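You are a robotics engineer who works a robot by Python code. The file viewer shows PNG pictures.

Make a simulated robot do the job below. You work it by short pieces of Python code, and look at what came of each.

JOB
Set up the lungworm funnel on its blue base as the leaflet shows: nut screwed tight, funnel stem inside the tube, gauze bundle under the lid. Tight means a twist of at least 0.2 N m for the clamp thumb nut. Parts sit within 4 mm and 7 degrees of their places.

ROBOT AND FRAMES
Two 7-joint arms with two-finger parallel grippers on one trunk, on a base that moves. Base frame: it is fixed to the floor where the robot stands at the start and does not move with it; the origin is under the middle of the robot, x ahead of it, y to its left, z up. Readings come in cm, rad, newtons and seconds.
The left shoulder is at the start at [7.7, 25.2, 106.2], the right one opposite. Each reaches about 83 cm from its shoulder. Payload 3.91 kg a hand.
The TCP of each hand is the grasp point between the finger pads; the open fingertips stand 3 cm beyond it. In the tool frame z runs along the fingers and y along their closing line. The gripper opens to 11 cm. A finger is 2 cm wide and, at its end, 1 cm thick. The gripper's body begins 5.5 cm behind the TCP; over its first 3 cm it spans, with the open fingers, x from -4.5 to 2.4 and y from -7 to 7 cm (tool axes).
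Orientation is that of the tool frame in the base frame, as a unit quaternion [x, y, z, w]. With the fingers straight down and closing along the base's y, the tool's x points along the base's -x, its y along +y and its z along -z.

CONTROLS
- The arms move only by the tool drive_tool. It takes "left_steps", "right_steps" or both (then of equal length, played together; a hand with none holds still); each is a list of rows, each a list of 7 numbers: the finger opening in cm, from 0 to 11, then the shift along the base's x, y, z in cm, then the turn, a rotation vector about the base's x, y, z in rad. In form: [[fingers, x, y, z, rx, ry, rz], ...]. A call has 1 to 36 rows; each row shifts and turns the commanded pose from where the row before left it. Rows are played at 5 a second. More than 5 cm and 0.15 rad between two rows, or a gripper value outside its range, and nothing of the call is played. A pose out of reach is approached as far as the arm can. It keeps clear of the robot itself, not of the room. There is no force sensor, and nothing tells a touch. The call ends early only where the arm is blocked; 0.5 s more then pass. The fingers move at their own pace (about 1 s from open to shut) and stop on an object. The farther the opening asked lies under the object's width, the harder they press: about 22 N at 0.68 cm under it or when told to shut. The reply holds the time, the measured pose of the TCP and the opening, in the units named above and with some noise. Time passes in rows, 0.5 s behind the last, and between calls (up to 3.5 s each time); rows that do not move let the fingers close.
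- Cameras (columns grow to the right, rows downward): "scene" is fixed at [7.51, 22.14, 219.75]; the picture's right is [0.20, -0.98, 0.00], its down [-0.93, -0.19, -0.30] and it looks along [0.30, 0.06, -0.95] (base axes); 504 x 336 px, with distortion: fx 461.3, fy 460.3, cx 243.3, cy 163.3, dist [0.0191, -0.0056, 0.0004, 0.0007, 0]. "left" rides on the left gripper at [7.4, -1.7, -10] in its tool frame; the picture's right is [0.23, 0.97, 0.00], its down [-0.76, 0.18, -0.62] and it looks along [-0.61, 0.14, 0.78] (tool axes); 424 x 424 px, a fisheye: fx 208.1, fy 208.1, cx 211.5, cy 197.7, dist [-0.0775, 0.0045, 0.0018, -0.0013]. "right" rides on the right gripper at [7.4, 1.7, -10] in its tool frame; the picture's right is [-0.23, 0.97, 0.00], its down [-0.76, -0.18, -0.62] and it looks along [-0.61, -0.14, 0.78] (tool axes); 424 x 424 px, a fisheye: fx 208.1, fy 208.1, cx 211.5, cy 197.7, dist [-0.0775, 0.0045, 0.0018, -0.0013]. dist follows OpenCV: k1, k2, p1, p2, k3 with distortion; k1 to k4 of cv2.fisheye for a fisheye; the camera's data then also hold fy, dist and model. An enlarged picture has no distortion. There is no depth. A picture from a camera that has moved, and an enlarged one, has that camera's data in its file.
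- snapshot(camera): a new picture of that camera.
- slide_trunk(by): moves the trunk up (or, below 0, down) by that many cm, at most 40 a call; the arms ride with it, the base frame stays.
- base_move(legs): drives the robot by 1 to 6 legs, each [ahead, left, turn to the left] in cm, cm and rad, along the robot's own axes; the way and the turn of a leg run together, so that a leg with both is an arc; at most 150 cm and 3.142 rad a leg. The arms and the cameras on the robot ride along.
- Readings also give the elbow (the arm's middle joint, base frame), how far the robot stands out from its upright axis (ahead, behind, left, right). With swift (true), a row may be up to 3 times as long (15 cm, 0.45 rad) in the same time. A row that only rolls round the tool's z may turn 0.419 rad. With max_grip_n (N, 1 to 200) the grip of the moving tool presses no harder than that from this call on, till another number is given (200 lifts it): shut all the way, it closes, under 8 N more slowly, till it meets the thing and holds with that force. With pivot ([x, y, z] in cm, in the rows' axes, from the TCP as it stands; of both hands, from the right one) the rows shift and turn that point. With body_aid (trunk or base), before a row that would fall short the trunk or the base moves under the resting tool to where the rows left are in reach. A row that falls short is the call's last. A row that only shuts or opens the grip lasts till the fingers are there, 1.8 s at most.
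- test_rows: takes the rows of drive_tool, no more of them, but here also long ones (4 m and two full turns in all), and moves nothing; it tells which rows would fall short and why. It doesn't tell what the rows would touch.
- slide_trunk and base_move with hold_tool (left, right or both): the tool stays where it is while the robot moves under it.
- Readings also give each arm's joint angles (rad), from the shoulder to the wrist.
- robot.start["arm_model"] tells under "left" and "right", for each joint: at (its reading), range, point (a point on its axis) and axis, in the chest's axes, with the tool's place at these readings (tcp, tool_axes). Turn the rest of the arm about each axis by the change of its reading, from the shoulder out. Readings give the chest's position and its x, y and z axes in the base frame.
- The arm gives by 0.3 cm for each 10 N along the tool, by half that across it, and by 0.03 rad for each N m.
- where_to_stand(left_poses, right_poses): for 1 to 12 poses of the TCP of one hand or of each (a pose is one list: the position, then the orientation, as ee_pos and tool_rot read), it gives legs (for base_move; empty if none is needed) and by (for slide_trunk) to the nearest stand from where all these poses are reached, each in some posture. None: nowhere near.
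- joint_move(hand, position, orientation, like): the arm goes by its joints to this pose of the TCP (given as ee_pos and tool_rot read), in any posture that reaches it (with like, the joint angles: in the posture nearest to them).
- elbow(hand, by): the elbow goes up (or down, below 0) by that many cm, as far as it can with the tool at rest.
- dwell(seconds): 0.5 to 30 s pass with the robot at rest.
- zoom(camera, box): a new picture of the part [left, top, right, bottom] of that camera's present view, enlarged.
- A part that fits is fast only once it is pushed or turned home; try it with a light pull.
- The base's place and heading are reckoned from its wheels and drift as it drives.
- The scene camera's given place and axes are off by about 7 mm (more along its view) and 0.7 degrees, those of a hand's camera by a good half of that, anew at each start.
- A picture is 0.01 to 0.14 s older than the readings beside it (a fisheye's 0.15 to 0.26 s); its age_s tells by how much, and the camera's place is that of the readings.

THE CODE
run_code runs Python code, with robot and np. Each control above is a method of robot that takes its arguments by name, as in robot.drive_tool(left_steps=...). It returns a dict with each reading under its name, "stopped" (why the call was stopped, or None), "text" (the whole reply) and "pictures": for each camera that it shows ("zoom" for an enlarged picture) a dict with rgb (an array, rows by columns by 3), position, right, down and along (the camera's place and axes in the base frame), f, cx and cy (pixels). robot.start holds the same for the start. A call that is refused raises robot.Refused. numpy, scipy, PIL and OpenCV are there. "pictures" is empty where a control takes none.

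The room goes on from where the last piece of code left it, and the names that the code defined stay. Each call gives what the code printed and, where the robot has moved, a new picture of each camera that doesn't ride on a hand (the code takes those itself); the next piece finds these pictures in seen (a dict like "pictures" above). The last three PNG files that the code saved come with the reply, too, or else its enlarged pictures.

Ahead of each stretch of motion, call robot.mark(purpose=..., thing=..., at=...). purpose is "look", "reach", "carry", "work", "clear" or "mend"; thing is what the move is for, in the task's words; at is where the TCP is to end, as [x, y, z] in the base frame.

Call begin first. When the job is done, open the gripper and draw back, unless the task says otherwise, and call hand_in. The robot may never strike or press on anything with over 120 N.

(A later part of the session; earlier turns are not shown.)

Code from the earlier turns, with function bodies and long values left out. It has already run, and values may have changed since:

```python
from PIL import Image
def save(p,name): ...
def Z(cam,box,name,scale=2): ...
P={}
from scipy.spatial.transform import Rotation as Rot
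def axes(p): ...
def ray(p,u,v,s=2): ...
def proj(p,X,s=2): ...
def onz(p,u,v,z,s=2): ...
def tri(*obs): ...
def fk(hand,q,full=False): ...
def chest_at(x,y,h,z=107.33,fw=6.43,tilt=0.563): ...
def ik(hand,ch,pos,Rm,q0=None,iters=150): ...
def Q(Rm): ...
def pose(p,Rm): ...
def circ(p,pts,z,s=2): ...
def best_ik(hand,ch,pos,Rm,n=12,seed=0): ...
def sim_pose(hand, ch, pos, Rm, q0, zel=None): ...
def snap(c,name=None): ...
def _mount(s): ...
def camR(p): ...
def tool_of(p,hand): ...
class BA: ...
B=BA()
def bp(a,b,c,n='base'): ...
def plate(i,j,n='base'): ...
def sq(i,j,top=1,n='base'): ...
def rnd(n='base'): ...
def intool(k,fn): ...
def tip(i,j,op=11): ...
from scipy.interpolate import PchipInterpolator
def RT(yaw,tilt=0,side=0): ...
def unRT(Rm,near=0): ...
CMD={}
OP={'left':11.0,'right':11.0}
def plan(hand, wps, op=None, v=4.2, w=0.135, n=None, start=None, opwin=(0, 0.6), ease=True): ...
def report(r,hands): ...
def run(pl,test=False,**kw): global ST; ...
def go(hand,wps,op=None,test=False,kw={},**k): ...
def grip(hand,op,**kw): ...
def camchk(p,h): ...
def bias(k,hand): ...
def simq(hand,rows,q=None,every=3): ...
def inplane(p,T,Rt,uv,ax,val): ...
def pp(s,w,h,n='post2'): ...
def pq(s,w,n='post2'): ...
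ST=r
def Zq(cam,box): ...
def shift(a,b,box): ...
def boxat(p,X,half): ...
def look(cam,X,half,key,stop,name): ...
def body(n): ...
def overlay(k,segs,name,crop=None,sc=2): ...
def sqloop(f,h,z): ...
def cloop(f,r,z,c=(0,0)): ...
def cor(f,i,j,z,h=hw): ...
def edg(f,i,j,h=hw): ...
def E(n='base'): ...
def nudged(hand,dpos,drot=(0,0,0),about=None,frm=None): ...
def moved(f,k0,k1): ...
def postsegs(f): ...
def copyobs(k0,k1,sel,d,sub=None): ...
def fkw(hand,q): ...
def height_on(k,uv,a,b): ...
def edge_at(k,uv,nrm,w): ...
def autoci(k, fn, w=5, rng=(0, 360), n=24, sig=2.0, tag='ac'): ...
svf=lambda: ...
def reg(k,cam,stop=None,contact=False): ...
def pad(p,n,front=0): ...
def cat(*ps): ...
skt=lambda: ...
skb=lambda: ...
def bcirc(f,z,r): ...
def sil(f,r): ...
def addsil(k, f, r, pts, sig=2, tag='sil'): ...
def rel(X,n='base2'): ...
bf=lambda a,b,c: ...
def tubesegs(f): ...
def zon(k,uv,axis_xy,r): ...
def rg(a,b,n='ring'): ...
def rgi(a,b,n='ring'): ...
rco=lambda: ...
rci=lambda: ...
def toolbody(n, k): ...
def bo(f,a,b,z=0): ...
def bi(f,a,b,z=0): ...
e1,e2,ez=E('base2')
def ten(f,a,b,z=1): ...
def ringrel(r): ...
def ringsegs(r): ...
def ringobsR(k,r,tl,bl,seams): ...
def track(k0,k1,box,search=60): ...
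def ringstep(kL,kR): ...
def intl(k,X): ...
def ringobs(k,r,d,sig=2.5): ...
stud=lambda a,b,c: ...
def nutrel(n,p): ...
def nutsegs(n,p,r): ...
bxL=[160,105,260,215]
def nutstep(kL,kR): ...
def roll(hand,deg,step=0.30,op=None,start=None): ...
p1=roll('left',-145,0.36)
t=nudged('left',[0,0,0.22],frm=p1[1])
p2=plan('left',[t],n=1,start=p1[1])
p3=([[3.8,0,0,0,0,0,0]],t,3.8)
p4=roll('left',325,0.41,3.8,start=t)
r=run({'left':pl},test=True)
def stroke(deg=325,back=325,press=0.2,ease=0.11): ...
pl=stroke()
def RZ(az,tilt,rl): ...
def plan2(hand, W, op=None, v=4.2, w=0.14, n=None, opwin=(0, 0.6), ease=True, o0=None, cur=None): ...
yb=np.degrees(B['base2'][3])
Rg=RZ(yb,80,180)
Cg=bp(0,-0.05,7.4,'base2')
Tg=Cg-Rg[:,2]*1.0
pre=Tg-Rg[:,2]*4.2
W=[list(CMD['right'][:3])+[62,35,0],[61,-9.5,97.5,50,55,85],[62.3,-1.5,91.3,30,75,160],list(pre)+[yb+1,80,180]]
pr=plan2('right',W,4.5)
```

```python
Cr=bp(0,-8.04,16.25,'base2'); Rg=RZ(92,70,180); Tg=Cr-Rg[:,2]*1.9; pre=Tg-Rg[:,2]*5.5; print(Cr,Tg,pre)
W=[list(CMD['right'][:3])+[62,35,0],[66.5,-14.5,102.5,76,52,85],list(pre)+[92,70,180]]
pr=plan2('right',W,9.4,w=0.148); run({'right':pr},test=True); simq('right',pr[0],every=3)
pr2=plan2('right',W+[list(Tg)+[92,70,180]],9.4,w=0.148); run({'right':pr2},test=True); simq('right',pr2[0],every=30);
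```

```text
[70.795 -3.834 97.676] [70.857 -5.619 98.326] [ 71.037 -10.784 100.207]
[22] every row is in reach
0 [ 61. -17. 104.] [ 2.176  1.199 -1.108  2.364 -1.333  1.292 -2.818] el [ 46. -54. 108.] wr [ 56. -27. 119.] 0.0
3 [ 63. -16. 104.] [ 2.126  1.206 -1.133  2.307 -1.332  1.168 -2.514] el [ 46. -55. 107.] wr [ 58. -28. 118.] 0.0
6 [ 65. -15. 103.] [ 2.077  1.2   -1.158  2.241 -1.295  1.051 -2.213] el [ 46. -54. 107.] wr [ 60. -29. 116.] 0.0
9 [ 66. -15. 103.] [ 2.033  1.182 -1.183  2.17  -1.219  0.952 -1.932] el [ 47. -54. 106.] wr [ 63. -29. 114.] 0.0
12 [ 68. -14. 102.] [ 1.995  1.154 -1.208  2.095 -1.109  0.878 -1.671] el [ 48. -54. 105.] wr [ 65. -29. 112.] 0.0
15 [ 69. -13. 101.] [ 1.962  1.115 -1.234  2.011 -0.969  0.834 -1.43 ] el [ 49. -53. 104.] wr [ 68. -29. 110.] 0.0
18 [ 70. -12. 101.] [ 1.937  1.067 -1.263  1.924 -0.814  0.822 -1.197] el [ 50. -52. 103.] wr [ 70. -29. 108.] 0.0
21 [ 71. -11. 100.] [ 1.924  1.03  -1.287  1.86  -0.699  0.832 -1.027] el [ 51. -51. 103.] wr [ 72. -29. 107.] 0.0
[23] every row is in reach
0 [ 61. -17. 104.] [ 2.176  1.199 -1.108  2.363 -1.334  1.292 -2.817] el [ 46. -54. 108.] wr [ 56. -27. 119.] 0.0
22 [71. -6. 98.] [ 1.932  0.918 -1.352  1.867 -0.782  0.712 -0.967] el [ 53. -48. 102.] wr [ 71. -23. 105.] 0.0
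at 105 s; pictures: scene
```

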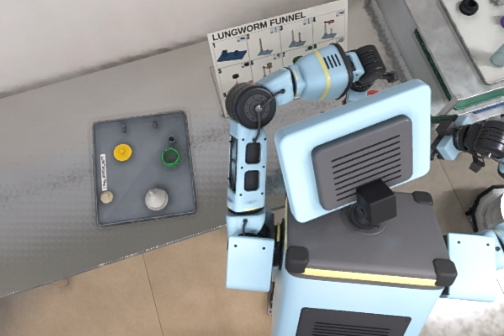

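```python
import inspect
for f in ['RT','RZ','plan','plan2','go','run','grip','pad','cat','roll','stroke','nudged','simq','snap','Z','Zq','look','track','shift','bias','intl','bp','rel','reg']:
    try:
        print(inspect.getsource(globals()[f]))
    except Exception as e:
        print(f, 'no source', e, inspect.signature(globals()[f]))
print(CMD, OP)
print(ST['text'])
```

```text
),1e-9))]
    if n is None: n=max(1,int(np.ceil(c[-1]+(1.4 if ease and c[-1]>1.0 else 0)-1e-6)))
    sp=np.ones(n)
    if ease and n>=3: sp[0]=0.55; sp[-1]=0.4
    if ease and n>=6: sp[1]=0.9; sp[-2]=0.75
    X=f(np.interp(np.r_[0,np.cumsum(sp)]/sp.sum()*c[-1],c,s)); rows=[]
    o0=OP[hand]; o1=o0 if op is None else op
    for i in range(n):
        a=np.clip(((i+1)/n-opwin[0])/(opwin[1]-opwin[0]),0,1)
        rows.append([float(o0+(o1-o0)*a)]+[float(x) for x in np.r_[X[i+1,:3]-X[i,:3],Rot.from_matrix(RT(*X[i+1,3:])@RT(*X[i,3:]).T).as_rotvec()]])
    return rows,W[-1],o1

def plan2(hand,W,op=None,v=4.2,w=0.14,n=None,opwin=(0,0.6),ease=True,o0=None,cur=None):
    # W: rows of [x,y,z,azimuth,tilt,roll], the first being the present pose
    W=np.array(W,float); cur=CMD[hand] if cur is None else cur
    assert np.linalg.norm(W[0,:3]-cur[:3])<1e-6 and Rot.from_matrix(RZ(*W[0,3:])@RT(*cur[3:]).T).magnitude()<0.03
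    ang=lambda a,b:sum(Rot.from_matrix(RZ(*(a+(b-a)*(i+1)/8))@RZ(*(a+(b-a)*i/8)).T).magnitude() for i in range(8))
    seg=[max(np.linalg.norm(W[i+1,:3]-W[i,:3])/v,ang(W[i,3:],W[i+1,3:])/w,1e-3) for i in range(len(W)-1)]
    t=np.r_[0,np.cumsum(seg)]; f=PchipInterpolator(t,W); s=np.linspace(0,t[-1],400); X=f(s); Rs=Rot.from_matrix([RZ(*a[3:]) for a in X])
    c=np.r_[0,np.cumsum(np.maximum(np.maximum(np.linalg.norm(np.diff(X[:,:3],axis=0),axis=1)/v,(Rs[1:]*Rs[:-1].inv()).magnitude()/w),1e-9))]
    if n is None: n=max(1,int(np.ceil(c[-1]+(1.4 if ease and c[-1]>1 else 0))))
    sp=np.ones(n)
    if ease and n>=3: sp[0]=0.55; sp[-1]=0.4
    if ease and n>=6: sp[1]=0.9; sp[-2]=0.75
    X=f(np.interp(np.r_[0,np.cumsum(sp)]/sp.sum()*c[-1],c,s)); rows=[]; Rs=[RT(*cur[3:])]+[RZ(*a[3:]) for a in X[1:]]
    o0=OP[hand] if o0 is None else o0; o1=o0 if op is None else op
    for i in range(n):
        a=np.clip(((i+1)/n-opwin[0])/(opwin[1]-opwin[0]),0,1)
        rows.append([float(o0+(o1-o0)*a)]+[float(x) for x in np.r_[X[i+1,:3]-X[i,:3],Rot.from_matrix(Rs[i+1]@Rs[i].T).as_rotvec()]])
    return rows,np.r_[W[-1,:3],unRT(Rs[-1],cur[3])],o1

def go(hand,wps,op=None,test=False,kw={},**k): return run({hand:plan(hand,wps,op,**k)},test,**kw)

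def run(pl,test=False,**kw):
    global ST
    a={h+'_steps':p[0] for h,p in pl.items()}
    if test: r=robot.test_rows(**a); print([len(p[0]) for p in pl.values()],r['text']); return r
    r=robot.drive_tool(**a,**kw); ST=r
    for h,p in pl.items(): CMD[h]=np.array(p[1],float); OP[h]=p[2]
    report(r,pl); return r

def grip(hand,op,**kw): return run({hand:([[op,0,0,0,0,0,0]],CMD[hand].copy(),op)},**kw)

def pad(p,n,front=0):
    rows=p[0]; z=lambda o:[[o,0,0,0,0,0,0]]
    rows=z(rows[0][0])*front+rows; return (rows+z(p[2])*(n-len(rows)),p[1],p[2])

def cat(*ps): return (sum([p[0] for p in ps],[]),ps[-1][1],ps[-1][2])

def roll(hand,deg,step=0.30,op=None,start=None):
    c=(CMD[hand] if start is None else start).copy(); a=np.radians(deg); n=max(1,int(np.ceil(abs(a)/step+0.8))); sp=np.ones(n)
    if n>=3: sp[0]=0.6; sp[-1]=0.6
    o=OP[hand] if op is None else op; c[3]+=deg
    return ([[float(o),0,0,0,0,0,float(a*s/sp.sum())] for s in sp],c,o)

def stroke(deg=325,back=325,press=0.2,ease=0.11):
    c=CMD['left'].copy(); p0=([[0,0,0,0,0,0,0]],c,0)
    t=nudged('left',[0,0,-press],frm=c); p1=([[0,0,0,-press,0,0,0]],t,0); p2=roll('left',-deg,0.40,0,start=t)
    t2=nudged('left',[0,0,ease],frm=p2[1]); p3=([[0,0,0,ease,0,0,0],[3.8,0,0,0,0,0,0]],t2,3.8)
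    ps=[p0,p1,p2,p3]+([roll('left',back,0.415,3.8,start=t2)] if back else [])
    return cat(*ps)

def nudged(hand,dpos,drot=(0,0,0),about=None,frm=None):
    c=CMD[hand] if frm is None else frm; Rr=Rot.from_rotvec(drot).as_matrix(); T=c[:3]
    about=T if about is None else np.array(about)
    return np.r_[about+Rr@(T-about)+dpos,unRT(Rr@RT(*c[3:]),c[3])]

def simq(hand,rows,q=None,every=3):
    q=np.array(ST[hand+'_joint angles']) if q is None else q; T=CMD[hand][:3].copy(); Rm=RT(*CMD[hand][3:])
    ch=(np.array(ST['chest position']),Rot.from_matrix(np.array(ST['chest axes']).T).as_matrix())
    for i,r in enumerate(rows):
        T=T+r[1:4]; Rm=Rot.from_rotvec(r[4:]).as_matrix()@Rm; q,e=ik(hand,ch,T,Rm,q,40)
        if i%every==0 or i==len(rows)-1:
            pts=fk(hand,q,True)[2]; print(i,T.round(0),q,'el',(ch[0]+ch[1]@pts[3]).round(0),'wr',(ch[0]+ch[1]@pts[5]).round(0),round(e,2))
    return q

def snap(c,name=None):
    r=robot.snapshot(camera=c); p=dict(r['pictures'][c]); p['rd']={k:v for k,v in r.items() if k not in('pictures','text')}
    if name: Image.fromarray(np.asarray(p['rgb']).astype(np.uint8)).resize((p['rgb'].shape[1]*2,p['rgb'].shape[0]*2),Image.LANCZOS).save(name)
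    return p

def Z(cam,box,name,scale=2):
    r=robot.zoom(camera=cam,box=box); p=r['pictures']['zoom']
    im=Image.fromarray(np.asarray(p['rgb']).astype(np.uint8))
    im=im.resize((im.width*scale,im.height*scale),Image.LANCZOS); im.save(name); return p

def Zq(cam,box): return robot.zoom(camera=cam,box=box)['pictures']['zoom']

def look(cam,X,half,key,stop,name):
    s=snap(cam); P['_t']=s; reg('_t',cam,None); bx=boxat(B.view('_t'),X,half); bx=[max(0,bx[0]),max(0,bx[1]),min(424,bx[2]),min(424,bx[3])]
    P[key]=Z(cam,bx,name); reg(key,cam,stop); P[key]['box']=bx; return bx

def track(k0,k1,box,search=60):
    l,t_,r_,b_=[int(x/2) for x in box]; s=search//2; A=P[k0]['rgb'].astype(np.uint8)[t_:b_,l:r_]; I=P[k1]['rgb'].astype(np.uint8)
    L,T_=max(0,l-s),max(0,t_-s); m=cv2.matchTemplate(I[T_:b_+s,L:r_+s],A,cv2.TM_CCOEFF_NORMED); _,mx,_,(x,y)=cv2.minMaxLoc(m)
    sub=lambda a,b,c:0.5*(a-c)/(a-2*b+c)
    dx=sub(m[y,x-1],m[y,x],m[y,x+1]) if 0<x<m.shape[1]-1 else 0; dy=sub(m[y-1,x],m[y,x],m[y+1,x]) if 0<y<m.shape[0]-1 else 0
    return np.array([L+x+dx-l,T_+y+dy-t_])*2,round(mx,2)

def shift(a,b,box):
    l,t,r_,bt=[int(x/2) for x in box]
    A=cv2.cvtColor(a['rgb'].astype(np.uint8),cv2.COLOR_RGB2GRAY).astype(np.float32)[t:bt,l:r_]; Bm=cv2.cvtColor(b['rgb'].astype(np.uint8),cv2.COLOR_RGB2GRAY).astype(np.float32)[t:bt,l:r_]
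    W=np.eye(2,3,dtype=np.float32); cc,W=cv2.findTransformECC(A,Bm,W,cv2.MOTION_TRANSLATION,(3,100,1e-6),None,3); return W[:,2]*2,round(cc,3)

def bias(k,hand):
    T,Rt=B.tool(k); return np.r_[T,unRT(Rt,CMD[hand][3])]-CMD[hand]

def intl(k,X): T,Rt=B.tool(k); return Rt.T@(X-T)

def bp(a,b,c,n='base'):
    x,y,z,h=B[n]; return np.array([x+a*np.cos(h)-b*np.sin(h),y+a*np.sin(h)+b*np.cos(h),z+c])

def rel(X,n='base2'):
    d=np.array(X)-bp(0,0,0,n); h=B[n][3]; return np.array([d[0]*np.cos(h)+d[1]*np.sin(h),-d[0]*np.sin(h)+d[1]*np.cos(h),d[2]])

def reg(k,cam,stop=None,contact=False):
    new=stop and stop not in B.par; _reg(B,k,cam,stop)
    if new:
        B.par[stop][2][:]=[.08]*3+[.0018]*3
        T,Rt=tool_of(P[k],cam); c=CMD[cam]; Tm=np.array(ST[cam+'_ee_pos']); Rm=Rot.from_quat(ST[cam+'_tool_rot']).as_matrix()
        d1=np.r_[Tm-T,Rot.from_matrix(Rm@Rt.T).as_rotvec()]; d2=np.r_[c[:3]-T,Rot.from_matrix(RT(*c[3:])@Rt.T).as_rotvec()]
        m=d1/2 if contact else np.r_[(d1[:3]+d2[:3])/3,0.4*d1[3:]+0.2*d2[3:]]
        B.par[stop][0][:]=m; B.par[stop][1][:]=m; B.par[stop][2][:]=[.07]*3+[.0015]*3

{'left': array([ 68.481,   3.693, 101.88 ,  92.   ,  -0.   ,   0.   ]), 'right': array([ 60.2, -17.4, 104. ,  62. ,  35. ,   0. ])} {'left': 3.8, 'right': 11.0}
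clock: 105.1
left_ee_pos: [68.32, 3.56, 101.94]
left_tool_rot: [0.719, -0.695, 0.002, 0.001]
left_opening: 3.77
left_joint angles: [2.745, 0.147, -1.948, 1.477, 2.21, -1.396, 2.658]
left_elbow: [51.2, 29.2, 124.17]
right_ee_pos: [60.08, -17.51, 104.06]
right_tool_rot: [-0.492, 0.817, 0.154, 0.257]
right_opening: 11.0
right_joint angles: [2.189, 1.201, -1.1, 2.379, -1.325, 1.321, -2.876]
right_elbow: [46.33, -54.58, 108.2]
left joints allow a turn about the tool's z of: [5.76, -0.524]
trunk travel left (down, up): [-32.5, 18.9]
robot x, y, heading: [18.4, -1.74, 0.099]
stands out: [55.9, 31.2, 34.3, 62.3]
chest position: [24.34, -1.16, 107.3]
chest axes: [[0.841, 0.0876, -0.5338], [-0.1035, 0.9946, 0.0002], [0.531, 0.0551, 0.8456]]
at 105 s; pictures: none, as the robot has not moved
```

```python
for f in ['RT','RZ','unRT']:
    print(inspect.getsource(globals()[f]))
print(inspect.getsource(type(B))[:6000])
a=snap('left','a.png'); b=snap('right','b.png'); c=Z('right',P['R31']['box'],'c.png')
```

```text
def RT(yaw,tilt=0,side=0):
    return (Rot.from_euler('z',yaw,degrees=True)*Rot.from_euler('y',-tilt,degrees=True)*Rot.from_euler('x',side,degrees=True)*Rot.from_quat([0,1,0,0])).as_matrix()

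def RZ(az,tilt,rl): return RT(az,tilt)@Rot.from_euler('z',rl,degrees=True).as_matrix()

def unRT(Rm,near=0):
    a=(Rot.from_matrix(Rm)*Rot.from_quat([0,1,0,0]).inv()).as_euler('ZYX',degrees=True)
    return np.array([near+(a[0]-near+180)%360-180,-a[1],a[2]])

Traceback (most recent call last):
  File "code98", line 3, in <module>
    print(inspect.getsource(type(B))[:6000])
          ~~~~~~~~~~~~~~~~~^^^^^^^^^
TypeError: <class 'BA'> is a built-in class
at 105 s; pictures: none, as the robot has not moved
```

```python
a=snap('left','a.png'); b=snap('right','b.png'); c=Z('right',P['R31']['box'],'c.png')
```

```text
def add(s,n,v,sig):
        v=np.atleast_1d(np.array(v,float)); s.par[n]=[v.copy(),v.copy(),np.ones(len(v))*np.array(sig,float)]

at 105 s; pictures: a.png, b.png, c.png
```

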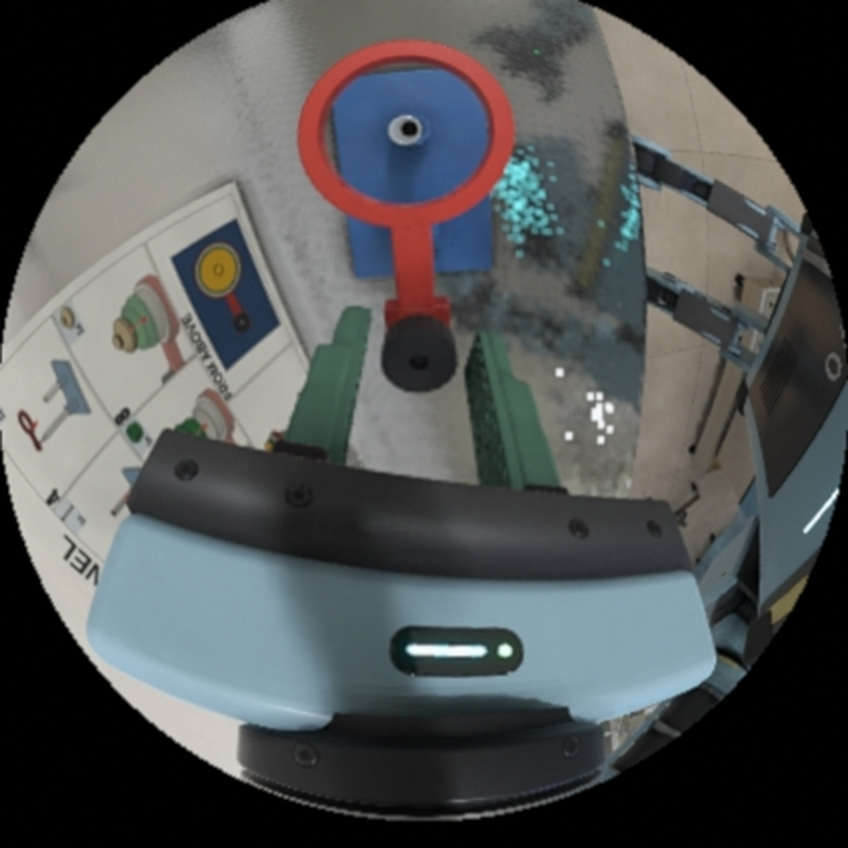

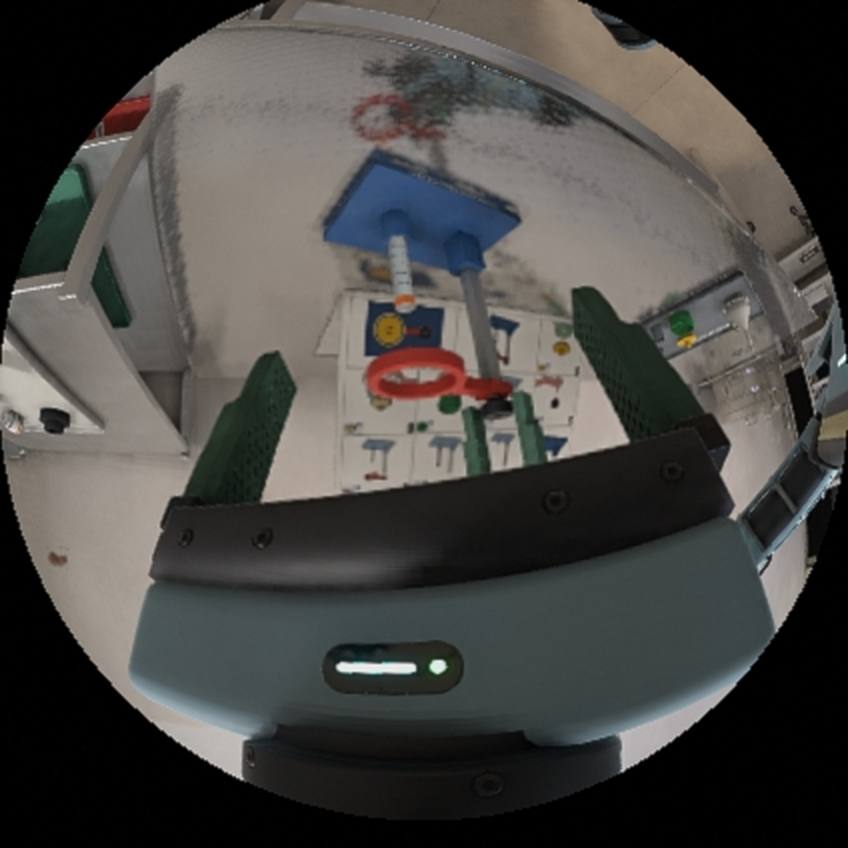

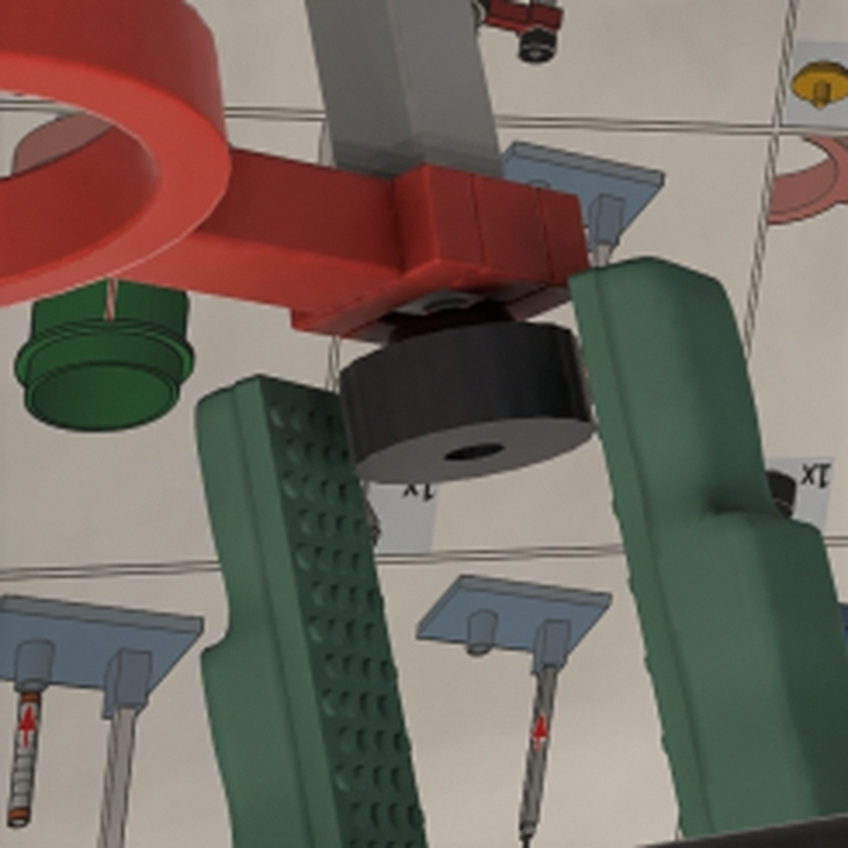

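```python
Cr=bp(0,-8.04,16.25,'base2'); Rg=RZ(92,70,180); Tg=Cr-1.9*Rg[:,2]; pre=Tg-5.5*Rg[:,2]
print(Cr,Tg,pre)
W=[list(CMD['right'][:3])+[62,35,0],[66.5,-14.5,102.5,76,52,85],list(pre)+[92,70,180],list(Tg)+[92,70,180]]
pr2=plan2('right',W,10.0,w=0.148,opwin=(0.7,1.0))
st=stroke()
print(len(pr2[0]),len(st[0]),pr2[1])
run({'left':st,'right':pad(pr2,len(st[0]))},test=True)
simq('right',pr2[0])
# distance of the right camera to the post axis along the way
T=CMD['right'][:3].copy(); Rm=RT(*CMD['right'][3:])
for r in pr2[0]:
    T=T+r[1:4]; Rm=Rot.from_rotvec(r[4:]).as_matrix()@Rm; c=T+Rm@[7.4,1.7,-10]
    tips=[T+Rm@[0,s*r[0]/2,3] for s in(1,-1)]
    print(T.round(1),'cam',c.round(1),np.linalg.norm(c[:2]-[68.4,3.8]).round(1),'tips',[np.linalg.norm((t-Cr)[:2]).round(1) for t in tips])
```

```text
[70.795 -3.834 97.676] [70.857 -5.619 98.326] [ 71.037 -10.784 100.207]
23 34 [ 70.857  -5.619  98.326 -88.    -70.      0.   ]
[34, 34] every row is in reach
0 [ 61. -17. 104.] [ 2.176  1.199 -1.108  2.363 -1.334  1.292 -2.817] el [ 46. -54. 108.] wr [ 56. -27. 119.] 0.0
3 [ 63. -16. 103.] [ 2.125  1.206 -1.134  2.306 -1.332  1.165 -2.507] el [ 46. -55. 107.] wr [ 58. -28. 118.] 0.0
6 [ 65. -15. 103.] [ 2.075  1.199 -1.159  2.238 -1.292  1.046 -2.201] el [ 46. -54. 107.] wr [ 60. -29. 116.] 0.0
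9 [ 67. -14. 102.] [ 2.031  1.181 -1.185  2.166 -1.214  0.947 -1.915] el [ 47. -54. 106.] wr [ 63. -29. 114.] 0.0
12 [ 68. -14. 102.] [ 1.993  1.161 -1.206  2.088 -1.087  0.881 -1.659] el [ 47. -54. 105.] wr [ 65. -30. 112.] 0.0
15 [ 69. -13. 102.] [ 1.964  1.134 -1.227  2.003 -0.929  0.852 -1.422] el [ 48. -53. 104.] wr [ 68. -30. 111.] 0.0
18 [ 70. -13. 101.] [ 1.943  1.091 -1.256  1.912 -0.767  0.852 -1.182] el [ 49. -52. 104.] wr [ 70. -30. 109.] 0.0
21 [71. -7. 99.] [ 1.93   0.953 -1.333  1.868 -0.756  0.747 -0.986] el [ 52. -49. 103.] wr [ 72. -25. 105.] 0.0
22 [71. -6. 98.] [ 1.932  0.918 -1.352  1.867 -0.782  0.712 -0.967] el [ 53. -48. 102.] wr [ 71. -23. 105.] 0.0
[ 60.6 -17.2 103.9] cam [ 53.2 -26.6 107.8] 34.0 tips [np.float64(16.7), np.float64(15.4)]
[ 61.3 -17.  103.8] cam [ 53.3 -25.9 107.5] 33.3 tips [np.float64(15.4), np.float64(15.3)]
[ 62.1 -16.7 103.6] cam [ 53.5 -25.  107.4] 32.4 tips [np.float64(14.1), np.float64(15.2)]
[ 62.8 -16.4 103.5] cam [ 53.8 -24.1 107.4] 31.5 tips [np.float64(12.7), np.float64(15.0)]
[ 63.5 -16.1 103.3] cam [ 54.1 -23.2 107.5] 30.6 tips [np.float64(11.4), np.float64(14.7)]
[ 64.2 -15.7 103.2] cam [ 54.6 -22.4 107.8] 29.6 tips [np.float64(10.1), np.float64(14.3)]
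[ 64.8 -15.4 103. ] cam [ 55.2 -21.6 108.1] 28.6 tips [np.float64(8.9), np.float64(13.9)]
[ 65.5 -15.1 102.8] cam [ 55.9 -20.9 108.5] 27.7 tips [np.float64(7.8), np.float64(13.5)]
[ 66.  -14.8 102.7] cam [ 56.7 -20.2 109. ] 26.7 tips [np.float64(6.8), np.float64(12.9)]
[ 66.6 -14.5 102.5] cam [ 57.6 -19.6 109.5] 25.8 tips [np.float64(5.9), np.float64(12.4)]
[ 67.1 -14.2 102.3] cam [ 58.6 -19.2 110.1] 25.0 tips [np.float64(5.4), np.float64(11.9)]
[ 67.5 -14.  102.2] cam [ 59.7 -18.9 110.7] 24.4 tips [np.float64(5.1), np.float64(11.4)]
[ 68.  -13.8 102.1] cam [ 60.9 -18.8 111.2] 23.8 tips [np.float64(5.2), np.float64(11.1)]
[ 68.4 -13.7 102. ] cam [ 62.2 -18.7 111.7] 23.4 tips [np.float64(5.4), np.float64(10.7)]
[ 68.8 -13.6 101.9] cam [ 63.7 -18.8 112.1] 23.0 tips [np.float64(5.9), np.float64(10.3)]
[ 69.2 -13.4 101.8] cam [ 65.2 -18.8 112.4] 22.8 tips [np.float64(6.3), np.float64(10.0)]
[ 69.6 -13.2 101.7] cam [ 66.8 -18.9 112.5] 22.8 tips [np.float64(6.8), np.float64(9.6)]
[ 70.  -13.  101.5] cam [ 68.4 -19.  112.5] 22.8 tips [np.float64(7.1), np.float64(9.1)]
[ 70.4 -12.7 101.3] cam [ 70.1 -18.9 112.2] 22.8 tips [np.float64(7.3), np.float64(8.6)]
[ 70.8 -12.1 101. ] cam [ 71.7 -18.7 111.6] 22.8 tips [np.float64(7.3), np.float64(7.8)]
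[ 71.  -10.1  99.9] cam [ 73.  -16.9 110.3] 21.2 tips [np.float64(6.2), np.float64(6.2)]
[70.9 -7.2 98.9] cam [ 72.9 -14.  109.3] 18.3 tips [np.float64(5.1), np.float64(5.1)]
[70.9 -5.6 98.3] cam [ 72.8 -12.4 108.7] 16.8 tips [np.float64(5.1), np.float64(5.1)]
at 105 s; pictures: scene
```

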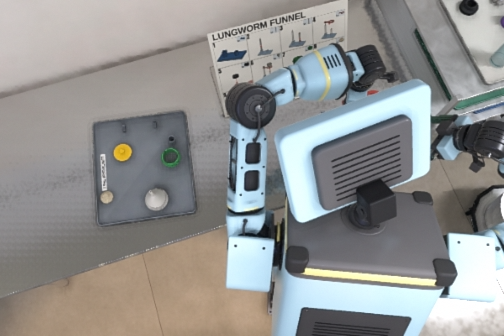

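```python
robot.mark(purpose='work',thing='clamp thumb nut',at=[float(x) for x in st[1][:3]])
r=run({'left':st,'right':pad(pr2,len(st[0]))})
a=snap('left','a.png'); b=snap('right','b.png')
print(P.keys().__len__(), list(P.keys())[-12:], bxL)
P['L60']=Z('left',bxL,'c.png')
```

```text
left cmd [ 68.481   3.693 101.79   92.     -0.      0.   ] meas-cmd [-0.121 -0.033  0.14   0.107  0.159 -0.165] open 3.8 
  q [2.731, 0.15, -1.93, 1.477, 2.189, -1.412, 2.67] elbow [51.4, 29.02, 124.08]
right cmd [ 70.857  -5.619  98.326 -88.    -70.      0.   ] meas-cmd [-0.027 -0.171 -0.096 -0.21  -0.124 -0.13 ] open 9.99 
  q [1.925, 0.925, -1.342, 1.873, -0.784, 0.717, -0.965] elbow [53.23, -48.43, 102.25]
t 112.3 stopped None chest [24.35, -1.14, 107.29]
132 ['R45', 'L46', 'R46', 'L47', 'R47', 'L48', 'R48', 'L49', 'R49', 'L50', 'R50', 'R50w'] [160, 105, 260, 215]
at 112 s; pictures: scene, a.png, b.png, c.png
```

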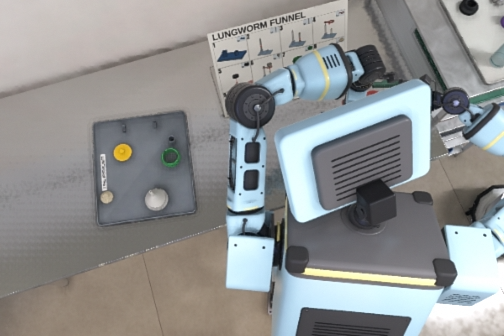

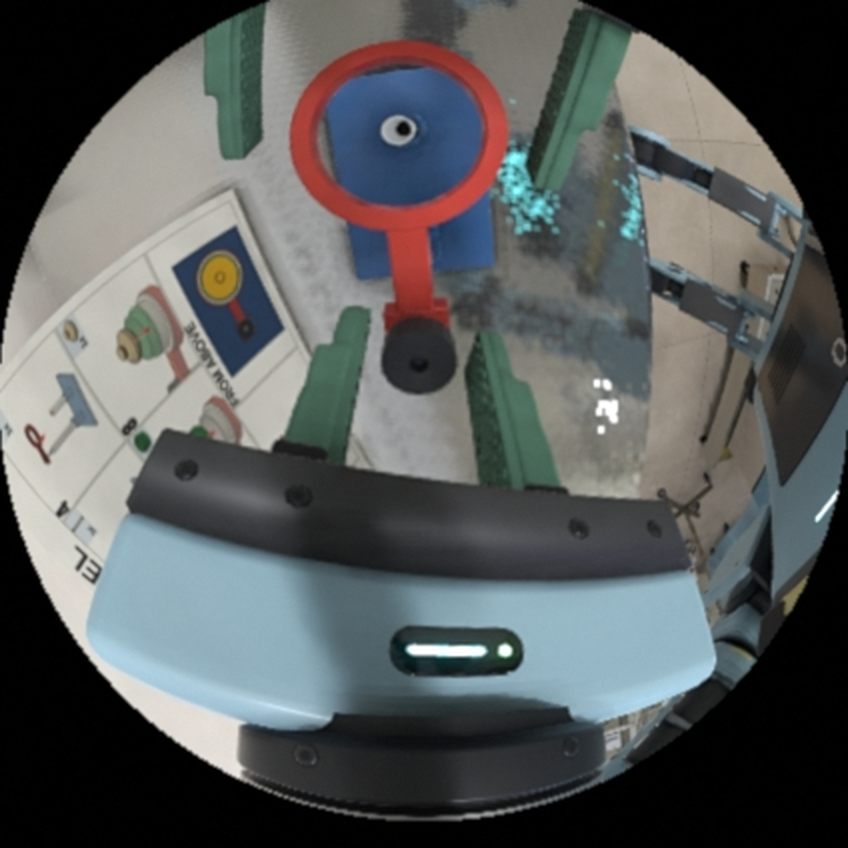

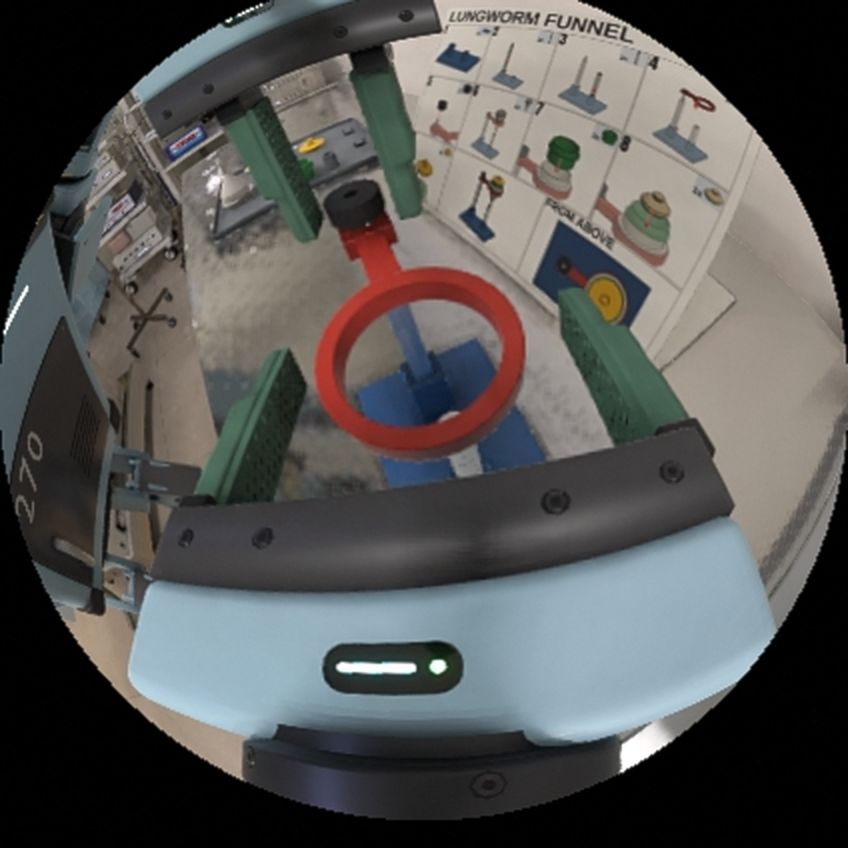

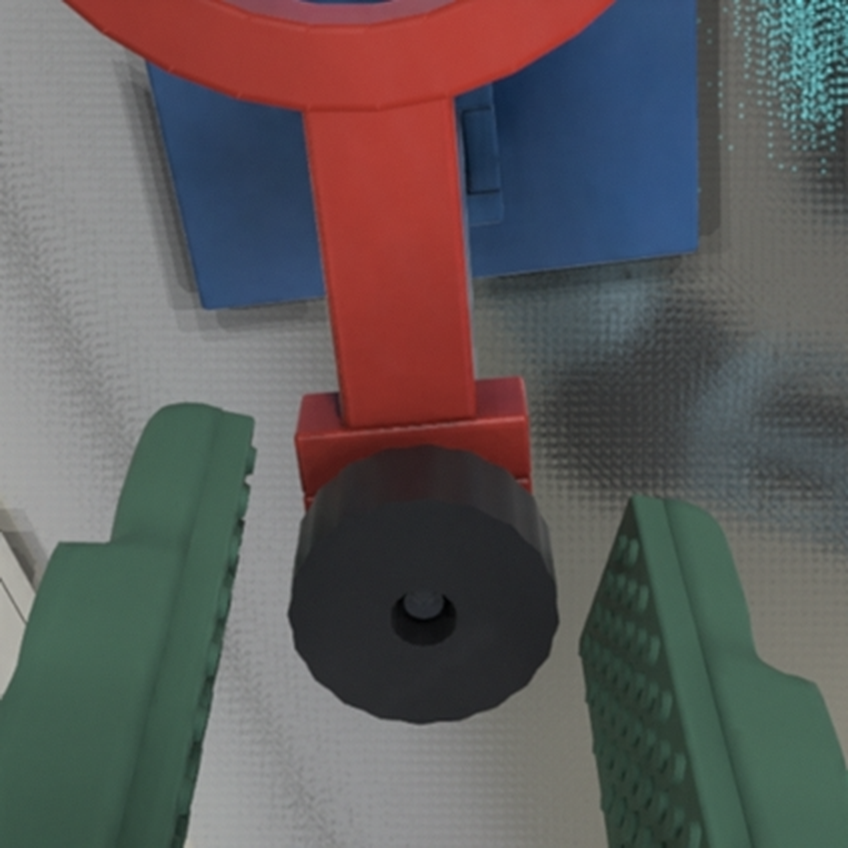

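```python
def ringfit(tag,nm,init='rw',cams=('left','right'),half=(68,68),contact=False):
    B.add(nm,B[init].copy(),[.3,.3,.15,.08,.08,.15]); f=body(nm)
    ks=[]
    for cam,hf in zip(cams,half):
        k=cam[0].upper()+tag; look(cam,f(7.2,0,0),hf,k,'s'+k,k[0]+'.png'); ks.append(k)
    return f,ks
def ringsolve(f,ks,nm,ws=(16,8,4),extra=[]):
    nrm=lambda:f(0,0,1)-f(0,0,0)
    for w in ws:
        for k in ks:
            autoci(k,lambda:(f(8.038,0,0),nrm(),3.695),w,n=40,tag='ro'); autoci(k,lambda:(f(8.038,0,0),nrm(),2.955),w,n=40,tag='ri')
        B.solve([nm]+['s'+k for k in ks]+extra,show=9)
    B.show(nm); print('ring centre rel',rel(f(8.038,0,0)).round(2),'hub',rel(f(0,0,0)).round(2),'twist',np.degrees(B[nm][5]-B['base2'][3])+90,'normal',np.degrees([nrm()@e1,nrm()@e2]).round(1))
    for k in ks: overlay(k,[(cloop(f,3.695,0,(8.038,0)),'yellow'),(cloop(f,2.955,0,(8.038,0)),'yellow'),(cloop(bp2,0.8,10.07,(0,-8.03)),'cyan')],k[0]+'.png')
bp2=lambda a,b,c:bp(a,b,c,'base2')
f61,ks=ringfit('61','rw61')
for k in ks: overlay(k,[(cloop(f61,3.695,0,(8.038,0)),'yellow'),(cloop(f61,2.955,0,(8.038,0)),'yellow'),(cloop(bp2,0.8,10.07,(0,-8.03)),'cyan')],k[0]+'.png')
```

```text
at 112 s; pictures: L.png, R.png
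```

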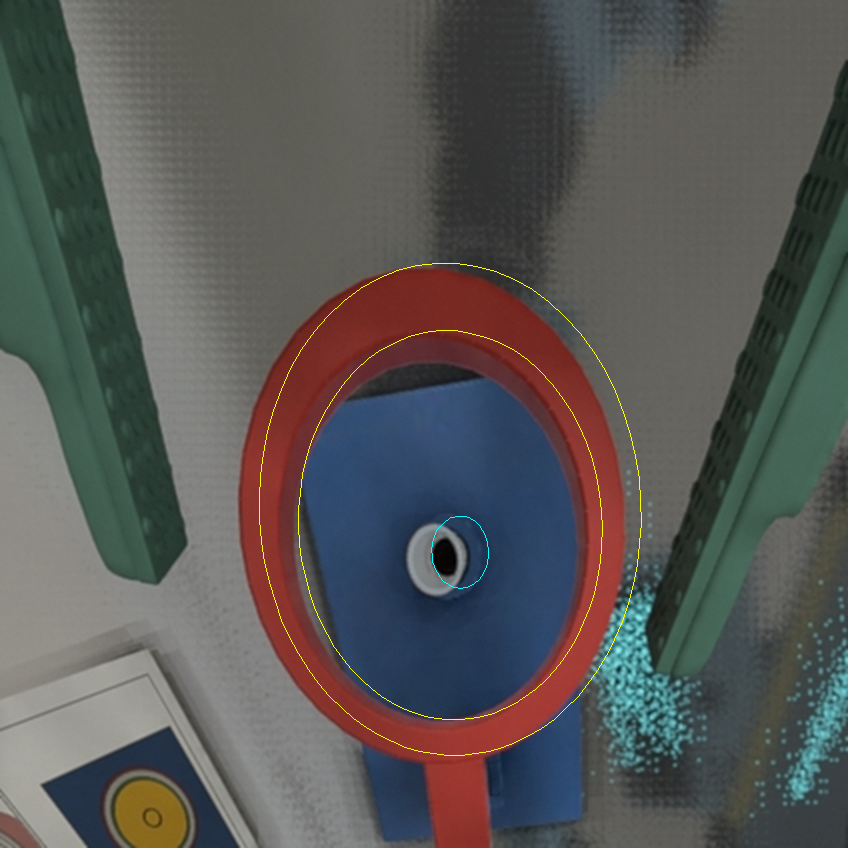

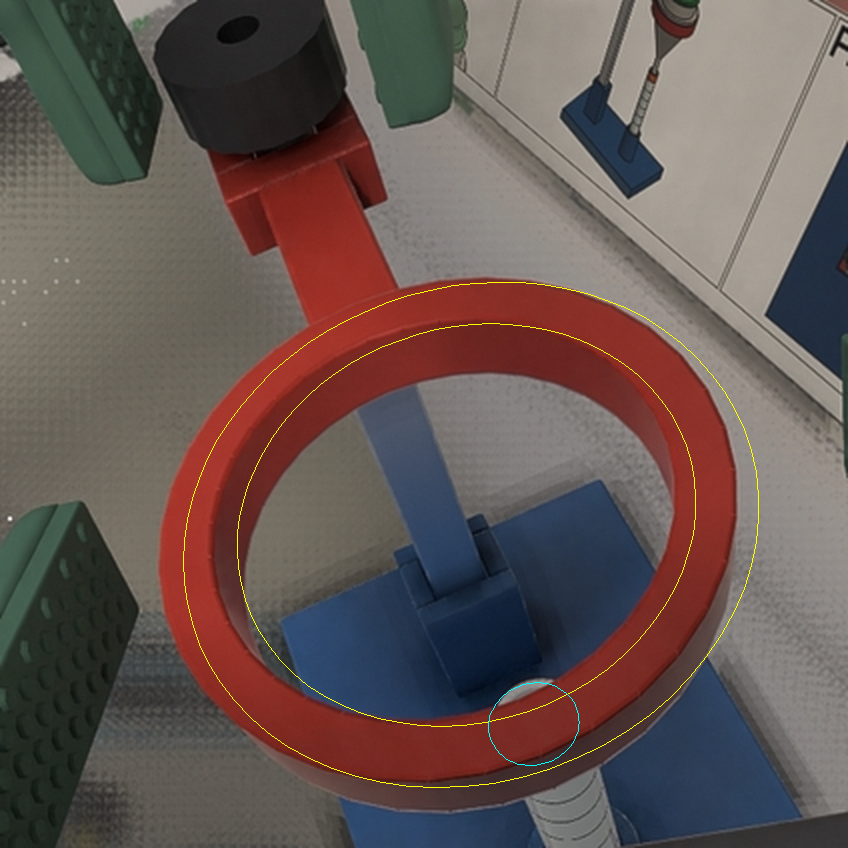

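```python
print([(n,np.round(B[n],3)) for n in B.par if not n.startswith(('pre','s'))][:45])
print(sorted({(o[0],o[5]) for o in B.obs if o[0][1:3] in('42','43','44','40','36','37')}))
print(P['L61']['box'],P['L61']['f'],P['L61']['cx'],P['L61']['cy'],P['L61']['rgb'].shape)
print(bias('L61','left'),bias('R61','right'))
```

```text
[('left', array([ 0.087, -0.049, -0.48 ,  0.003, -0.   ,  0.007])), ('right', array([-0.087, -0.066, -0.148,  0.   , -0.   ,  0.006])), ('odo', array([-0.323, -0.082, -0.001])), ('base', array([68.367,  3.888, 81.481,  0.305])), ('bdim', array([  5.42 ,   3.976, -12.891,   4.138,   3.01 ,   1.291,  -7.995])), ('nut', array([28.725, 61.268, 81.774])), ('gknob', array([32.011, 70.216, 82.185])), ('lknob', array([47.027, 69.202, 82.504])), ('tube', array([53.735, 54.591, 90.228])), ('pfn', array([59.125, 57.09 , 82.349])), ('pff', array([60.338, 57.533, 82.395])), ('psn', array([53.904, 72.196, 82.317])), ('psf', array([55.148, 72.631, 82.374])), ('lab1', array([45.671, 74.951, 80.208])), ('lab2', array([45.23 , 76.262, 80.26 ])), ('fin', array([ 0.921,  5.601,  2.959, -0.043])), ('post2', array([56.053, 42.083, 81.404, -1.032])), ('pdim', array([15.91 ,  0.668])), ('pA', array([68.546,  3.971, 86.609,  0.005,  0.006,  0.304])), ('tr', array([0.799, 1.17 ])), ('hold', array([53.746, 54.588, 83.1  ])), ('base2', array([68.369,  3.831, 81.426,  0.306])), ('rr', np.float64(1.265)), ('tA', array([70.88 , -3.972, 85.589, -0.002,  0.002,  0.   ])), ('ring', array([42.949, 58.325, 81.353,  2.052])), ('rdim', array([1.223, 0.53 , 8.038, 3.695, 2.955, 0.692])), ('rth', np.float64(1.156)), ('rh', array([-3.085,  0.024, -1.992,  0.003, -0.005, -0.   ])), ('rh1', array([-3.096,  0.009, -1.967,  0.001, -0.005, -0.001])), ('pt', array([68.38 ,  3.865, 97.343,  0.002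,  0.003,  0.306])), ('tdim', array([0.469, 1.139, 2.468, 0.292])), ('nr', array([1.356, 1.113])), ('rw', array([68.478,  3.804, 98.604,  0.094,  0.025, -1.272])), ('pt2', array([68.451,  3.87 , 97.317,  0.012,  0.01 ,  0.274])), ('nh', array([ 0.092,  0.012, -1.75 ,  0.   ,  0.   ,  0.   ])), ('nb', array([0.72, 1.5 ])), ('rw61', array([68.478,  3.804, 98.604,  0.094,  0.025, -1.272]))]
[('L40', 'nb'), ('L40', 'nt'), ('L40', 'nut'), ('L42', 'nt'), ('L42', 'nut'), ('L42', 'ring(-0.5, -1, 0)'), ('L42', 'ring(-0.5, 1, 0)'), ('L42', 'ring(0.5, -0.5, 0)'), ('L42', 'ring(0.5, -1, 0)'), ('L42', 'ring(0.5, 0.5, 0)'), ('L42', 'ring(0.5, 1, 0)'), ('L42', 'ring(1, -1, 0)'), ('L42', 'ring(1, -1, 1)'), ('L42', 'ring(1, 1, 0)'), ('L42', 'ring(1, 1, 1)'), ('L42', 'sil'), ('L42', 'ten'), ('L43', 'ring(0.5, -0.5, 0)'), ('L43', 'ring(0.5, -1, 0)'), ('L43', 'ring(0.5, 0.5, 0)'), ('L43', 'ring(0.5, 1, 0)'), ('L43', 'ring(1, -1, 0)'), ('L43', 'ring(1, -1, 1)'), ('L43', 'ring(1, 1, 0)'), ('L43', 'ring(1, 1, 1)'), ('L44', 'ring(0.5, -0.5, 0)'), ('L44', 'ring(0.5, -1, 0)'), ('L44', 'ring(0.5, 0.5, 0)'), ('L44', 'ring(0.5, 1, 0)'), ('L44', 'ring(1, -1, 0)'), ('L44', 'ring(1, -1, 1)'), ('L44', 'ring(1, 1, 0)'), ('L44', 'ring(1, 1, 1)'), ('R42', 'e'), ('R42', 'nut'), ('R42', 'ring(-0.5, -1, 0)'), ('R42', 'ring(-0.5, -1, 1)'), ('R42', 'ring(-1, -1, 0)'), ('R42', 'ring(-1, -1, 1)'), ('R42', 'ring(0.5, -1, 0)'), ('R42', 'ring(0.5, -1, 1)'), ('R42', 'ring(1, -1, 0)'), ('R42', 'ring(1, -1, 1)'), ('R42', 'ring(1, 1, 0)'), ('R42', 'sil'), ('R42', 'stud'), ('R43', 'nut'), ('R43', 'ring(-0.5, -1, 0)'), ('R43', 'ring(-0.5, -1, 1)'), ('R43', 'ring(-1, -1, 0)'), ('R43', 'ring(-1, -1, 1)'), ('R43', 'ring(0.5, -1, 0)'), ('R43', 'ring(0.5, -1, 1)'), ('R43', 'ring(1, -1, 0)'), ('R43', 'ring(1, -1, 1)'), ('R43',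 'ring(1, 1, 0)'), ('R44', 'nut'), ('R44', 'ring(-0.5, -1, 0)'), ('R44', 'ring(-0.5, -1, 1)'), ('R44', 'ring(-1, -1, 0)'), ('R44', 'ring(-1, -1, 1)'), ('R44', 'ring(0.5, -1, 0)'), ('R44', 'ring(0.5, -1, 1)'), ('R44', 'ring(1, -1, 0)'), ('R44', 'ring(1, -1, 1)'), ('R44', 'ring(1, 1, 0)')]
[135, 6, 271, 142] 287.5 238.5 503.2 (424, 424, 3)
[-0.108 -0.011  0.067  0.086  0.113 -0.111] [ 0.02  -0.085 -0.043 -0.145 -0.084 -0.106]
at 112 s; pictures: none, as the robot has not moved
```

```python
def baseseg():
    w,a,b=B['bdim'][:3]; h=B['bdim'][3]; s=B['bdim'][5]
    return [([bp2(*q) for q in [(w,a,0),(-w,a,0),(-w,b,0),(w,b,0),(w,a,0)]],'lime'),([bp2(*q) for q in [(s,s,h),(-s,s,h),(-s,-s,h),(s,-s,h),(s,s,h)]],'lime'),(cloop(bp2,0.8,10.07,(0,-8.03)),'cyan'),(cloop(bp2,1.265,3.01,(0,-8.03)),'lime')]
for k in ks: overlay(k,baseseg(),k[0]+'.png')
P['L60']['box']=bxL; reg('L60','left','sL61'); overlay('L60',baseseg(),'c.png')
```

```text
at 112 s; pictures: L.png, R.png, c.png
```

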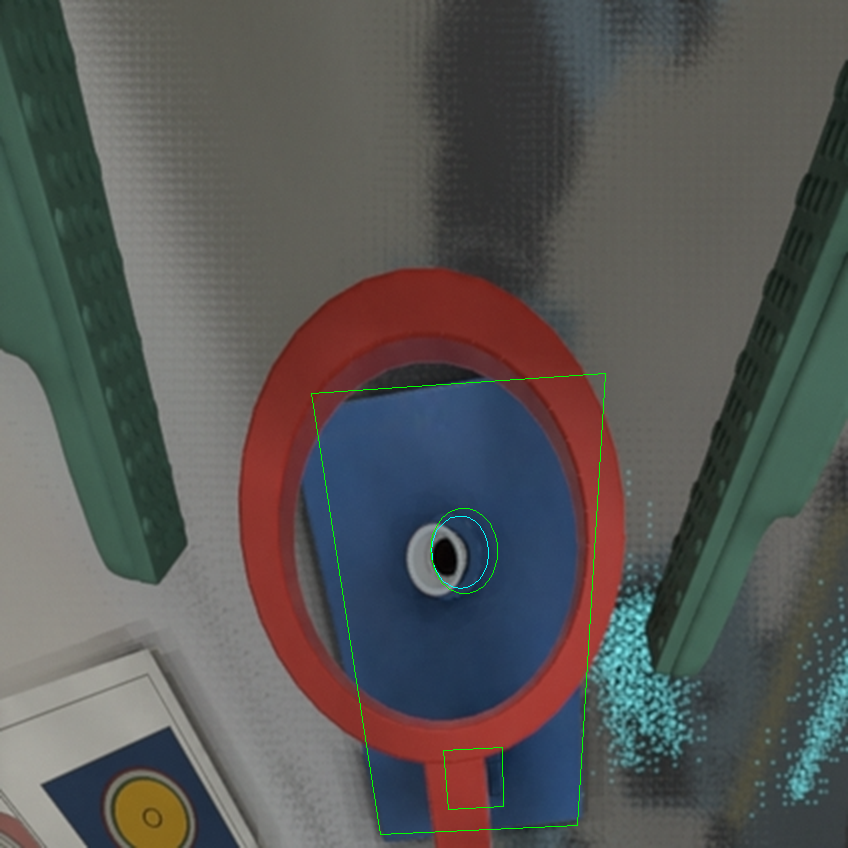

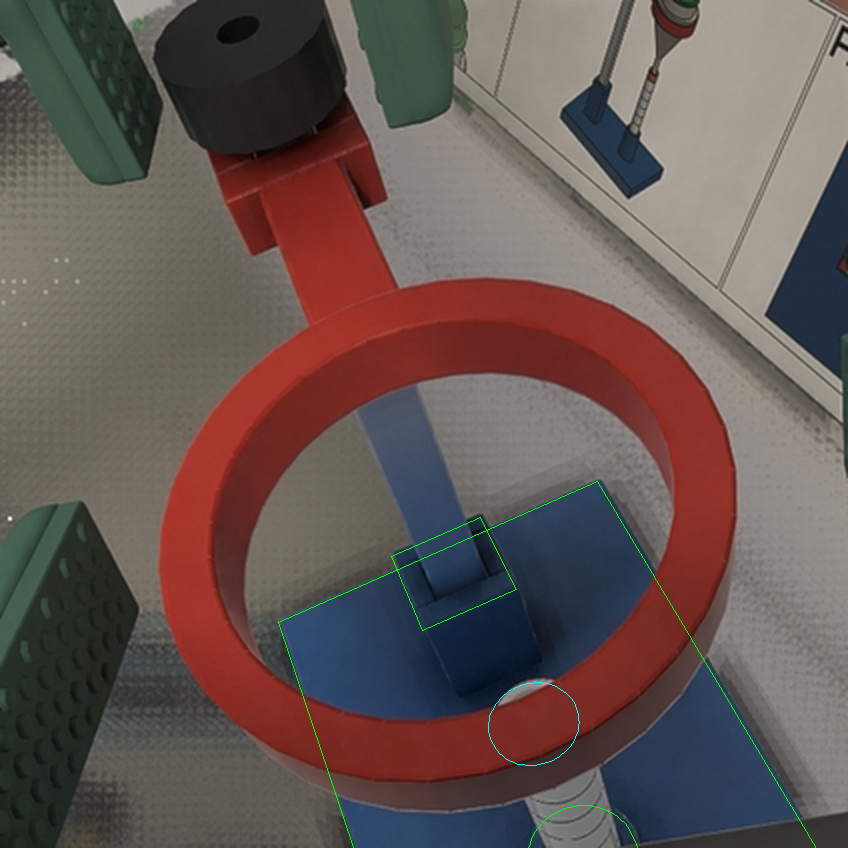

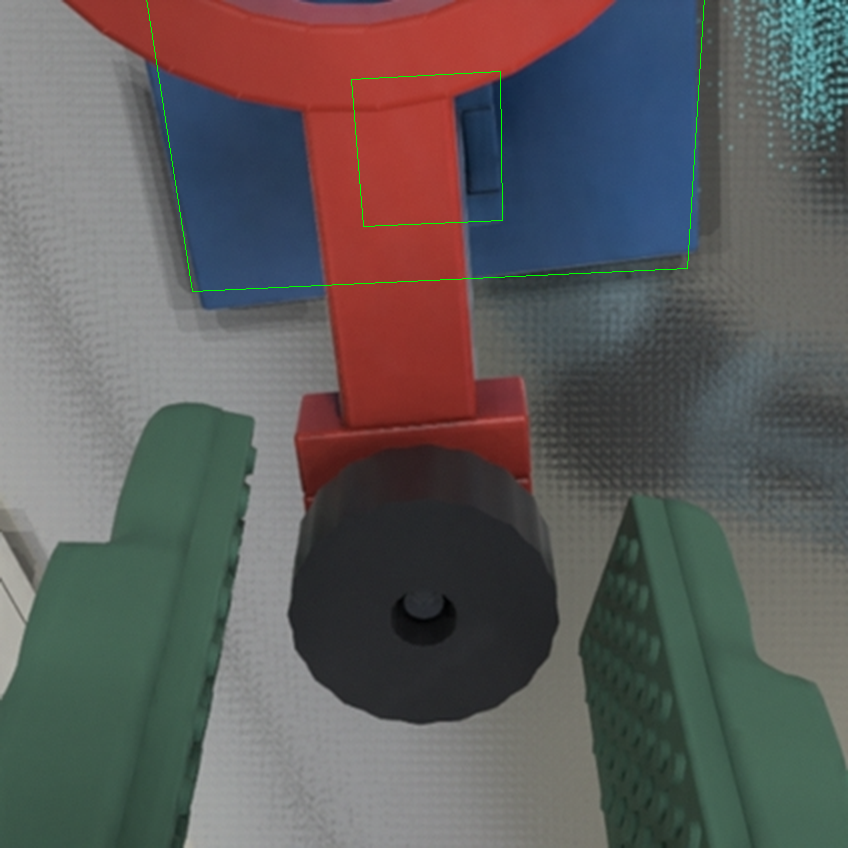

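```python
for k in ['L42','L43','L44','L45','L46','L47','L48','L49','L50','L60','L61']:
    T,Rt=B.tool(k); print(k,T.round(2),unRT(Rt).round(1),P[k].get('box'),P[k].get('age_s'))
ims=[]
for k in ['L42','L46','L47','L48','L49','L50']:
    overlay(k,baseseg(),'t.png'); ims.append(Image.open('t.png').resize((565,565),Image.LANCZOS))
im=Image.new('RGB',(1695,1130))
for i,x in enumerate(ims): im.paste(x,(565*(i%3),565*(i//3)))
im.save('t.png')
s=snap('left'); print({k:v for k,v in s.items() if k not in('rgb','rd')}); print(s['rd'])
```

```text
L42 [ 68.35   4.08 103.78] [91.9  0.   0.1] None 0.202
L43 [ 68.41   3.75 103.45] [91.8  0.   0.1] None 0.2
L44 [ 68.46   3.67 102.99] [91.8  0.   0.1] None 0.215
L45 [ 68.49   3.6  102.56] [91.8  0.1  0.2] None 0.214
L46 [ 68.52   3.63 102.18] [91.8  0.1  0.3] None 0.212
L47 [ 68.48   3.66 102.14] [91.8  0.2  0.1] None 0.211
L48 [ 68.34   3.65 102.1 ] [-88.    0.2  -0.1] None 0.22
L49 [ 68.37   3.69 102.02] [92.  -0.1  0.1] None 0.208
L50 [ 68.43   3.6  101.91] [92.  -0.2 -0.1] None 0.224
L60 [ 68.37   3.68 101.86] [92.1  0.1 -0.1] [160, 105, 260, 215] 0.224
L61 [ 68.37   3.68 101.86] [92.1  0.1 -0.1] [135, 6, 271, 142] 0.224
{'position': array([ 70.27,  -3.65, 111.88]), 'right': array([-0.965, -0.263, -0.002]), 'down': array([-0.206,  0.753,  0.625]), 'along': array([-0.162,  0.603, -0.781]), 'f': 208.1, 'cx': 211.5, 'cy': 197.7, 'fy': 208.1, 'dist': array([-0.077,  0.004,  0.002, -0.001]), 'model': 'fisheye', 'age_s': 0.224}
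{'stopped': None, 'taken': ''}
at 112 s; pictures: t.png
```

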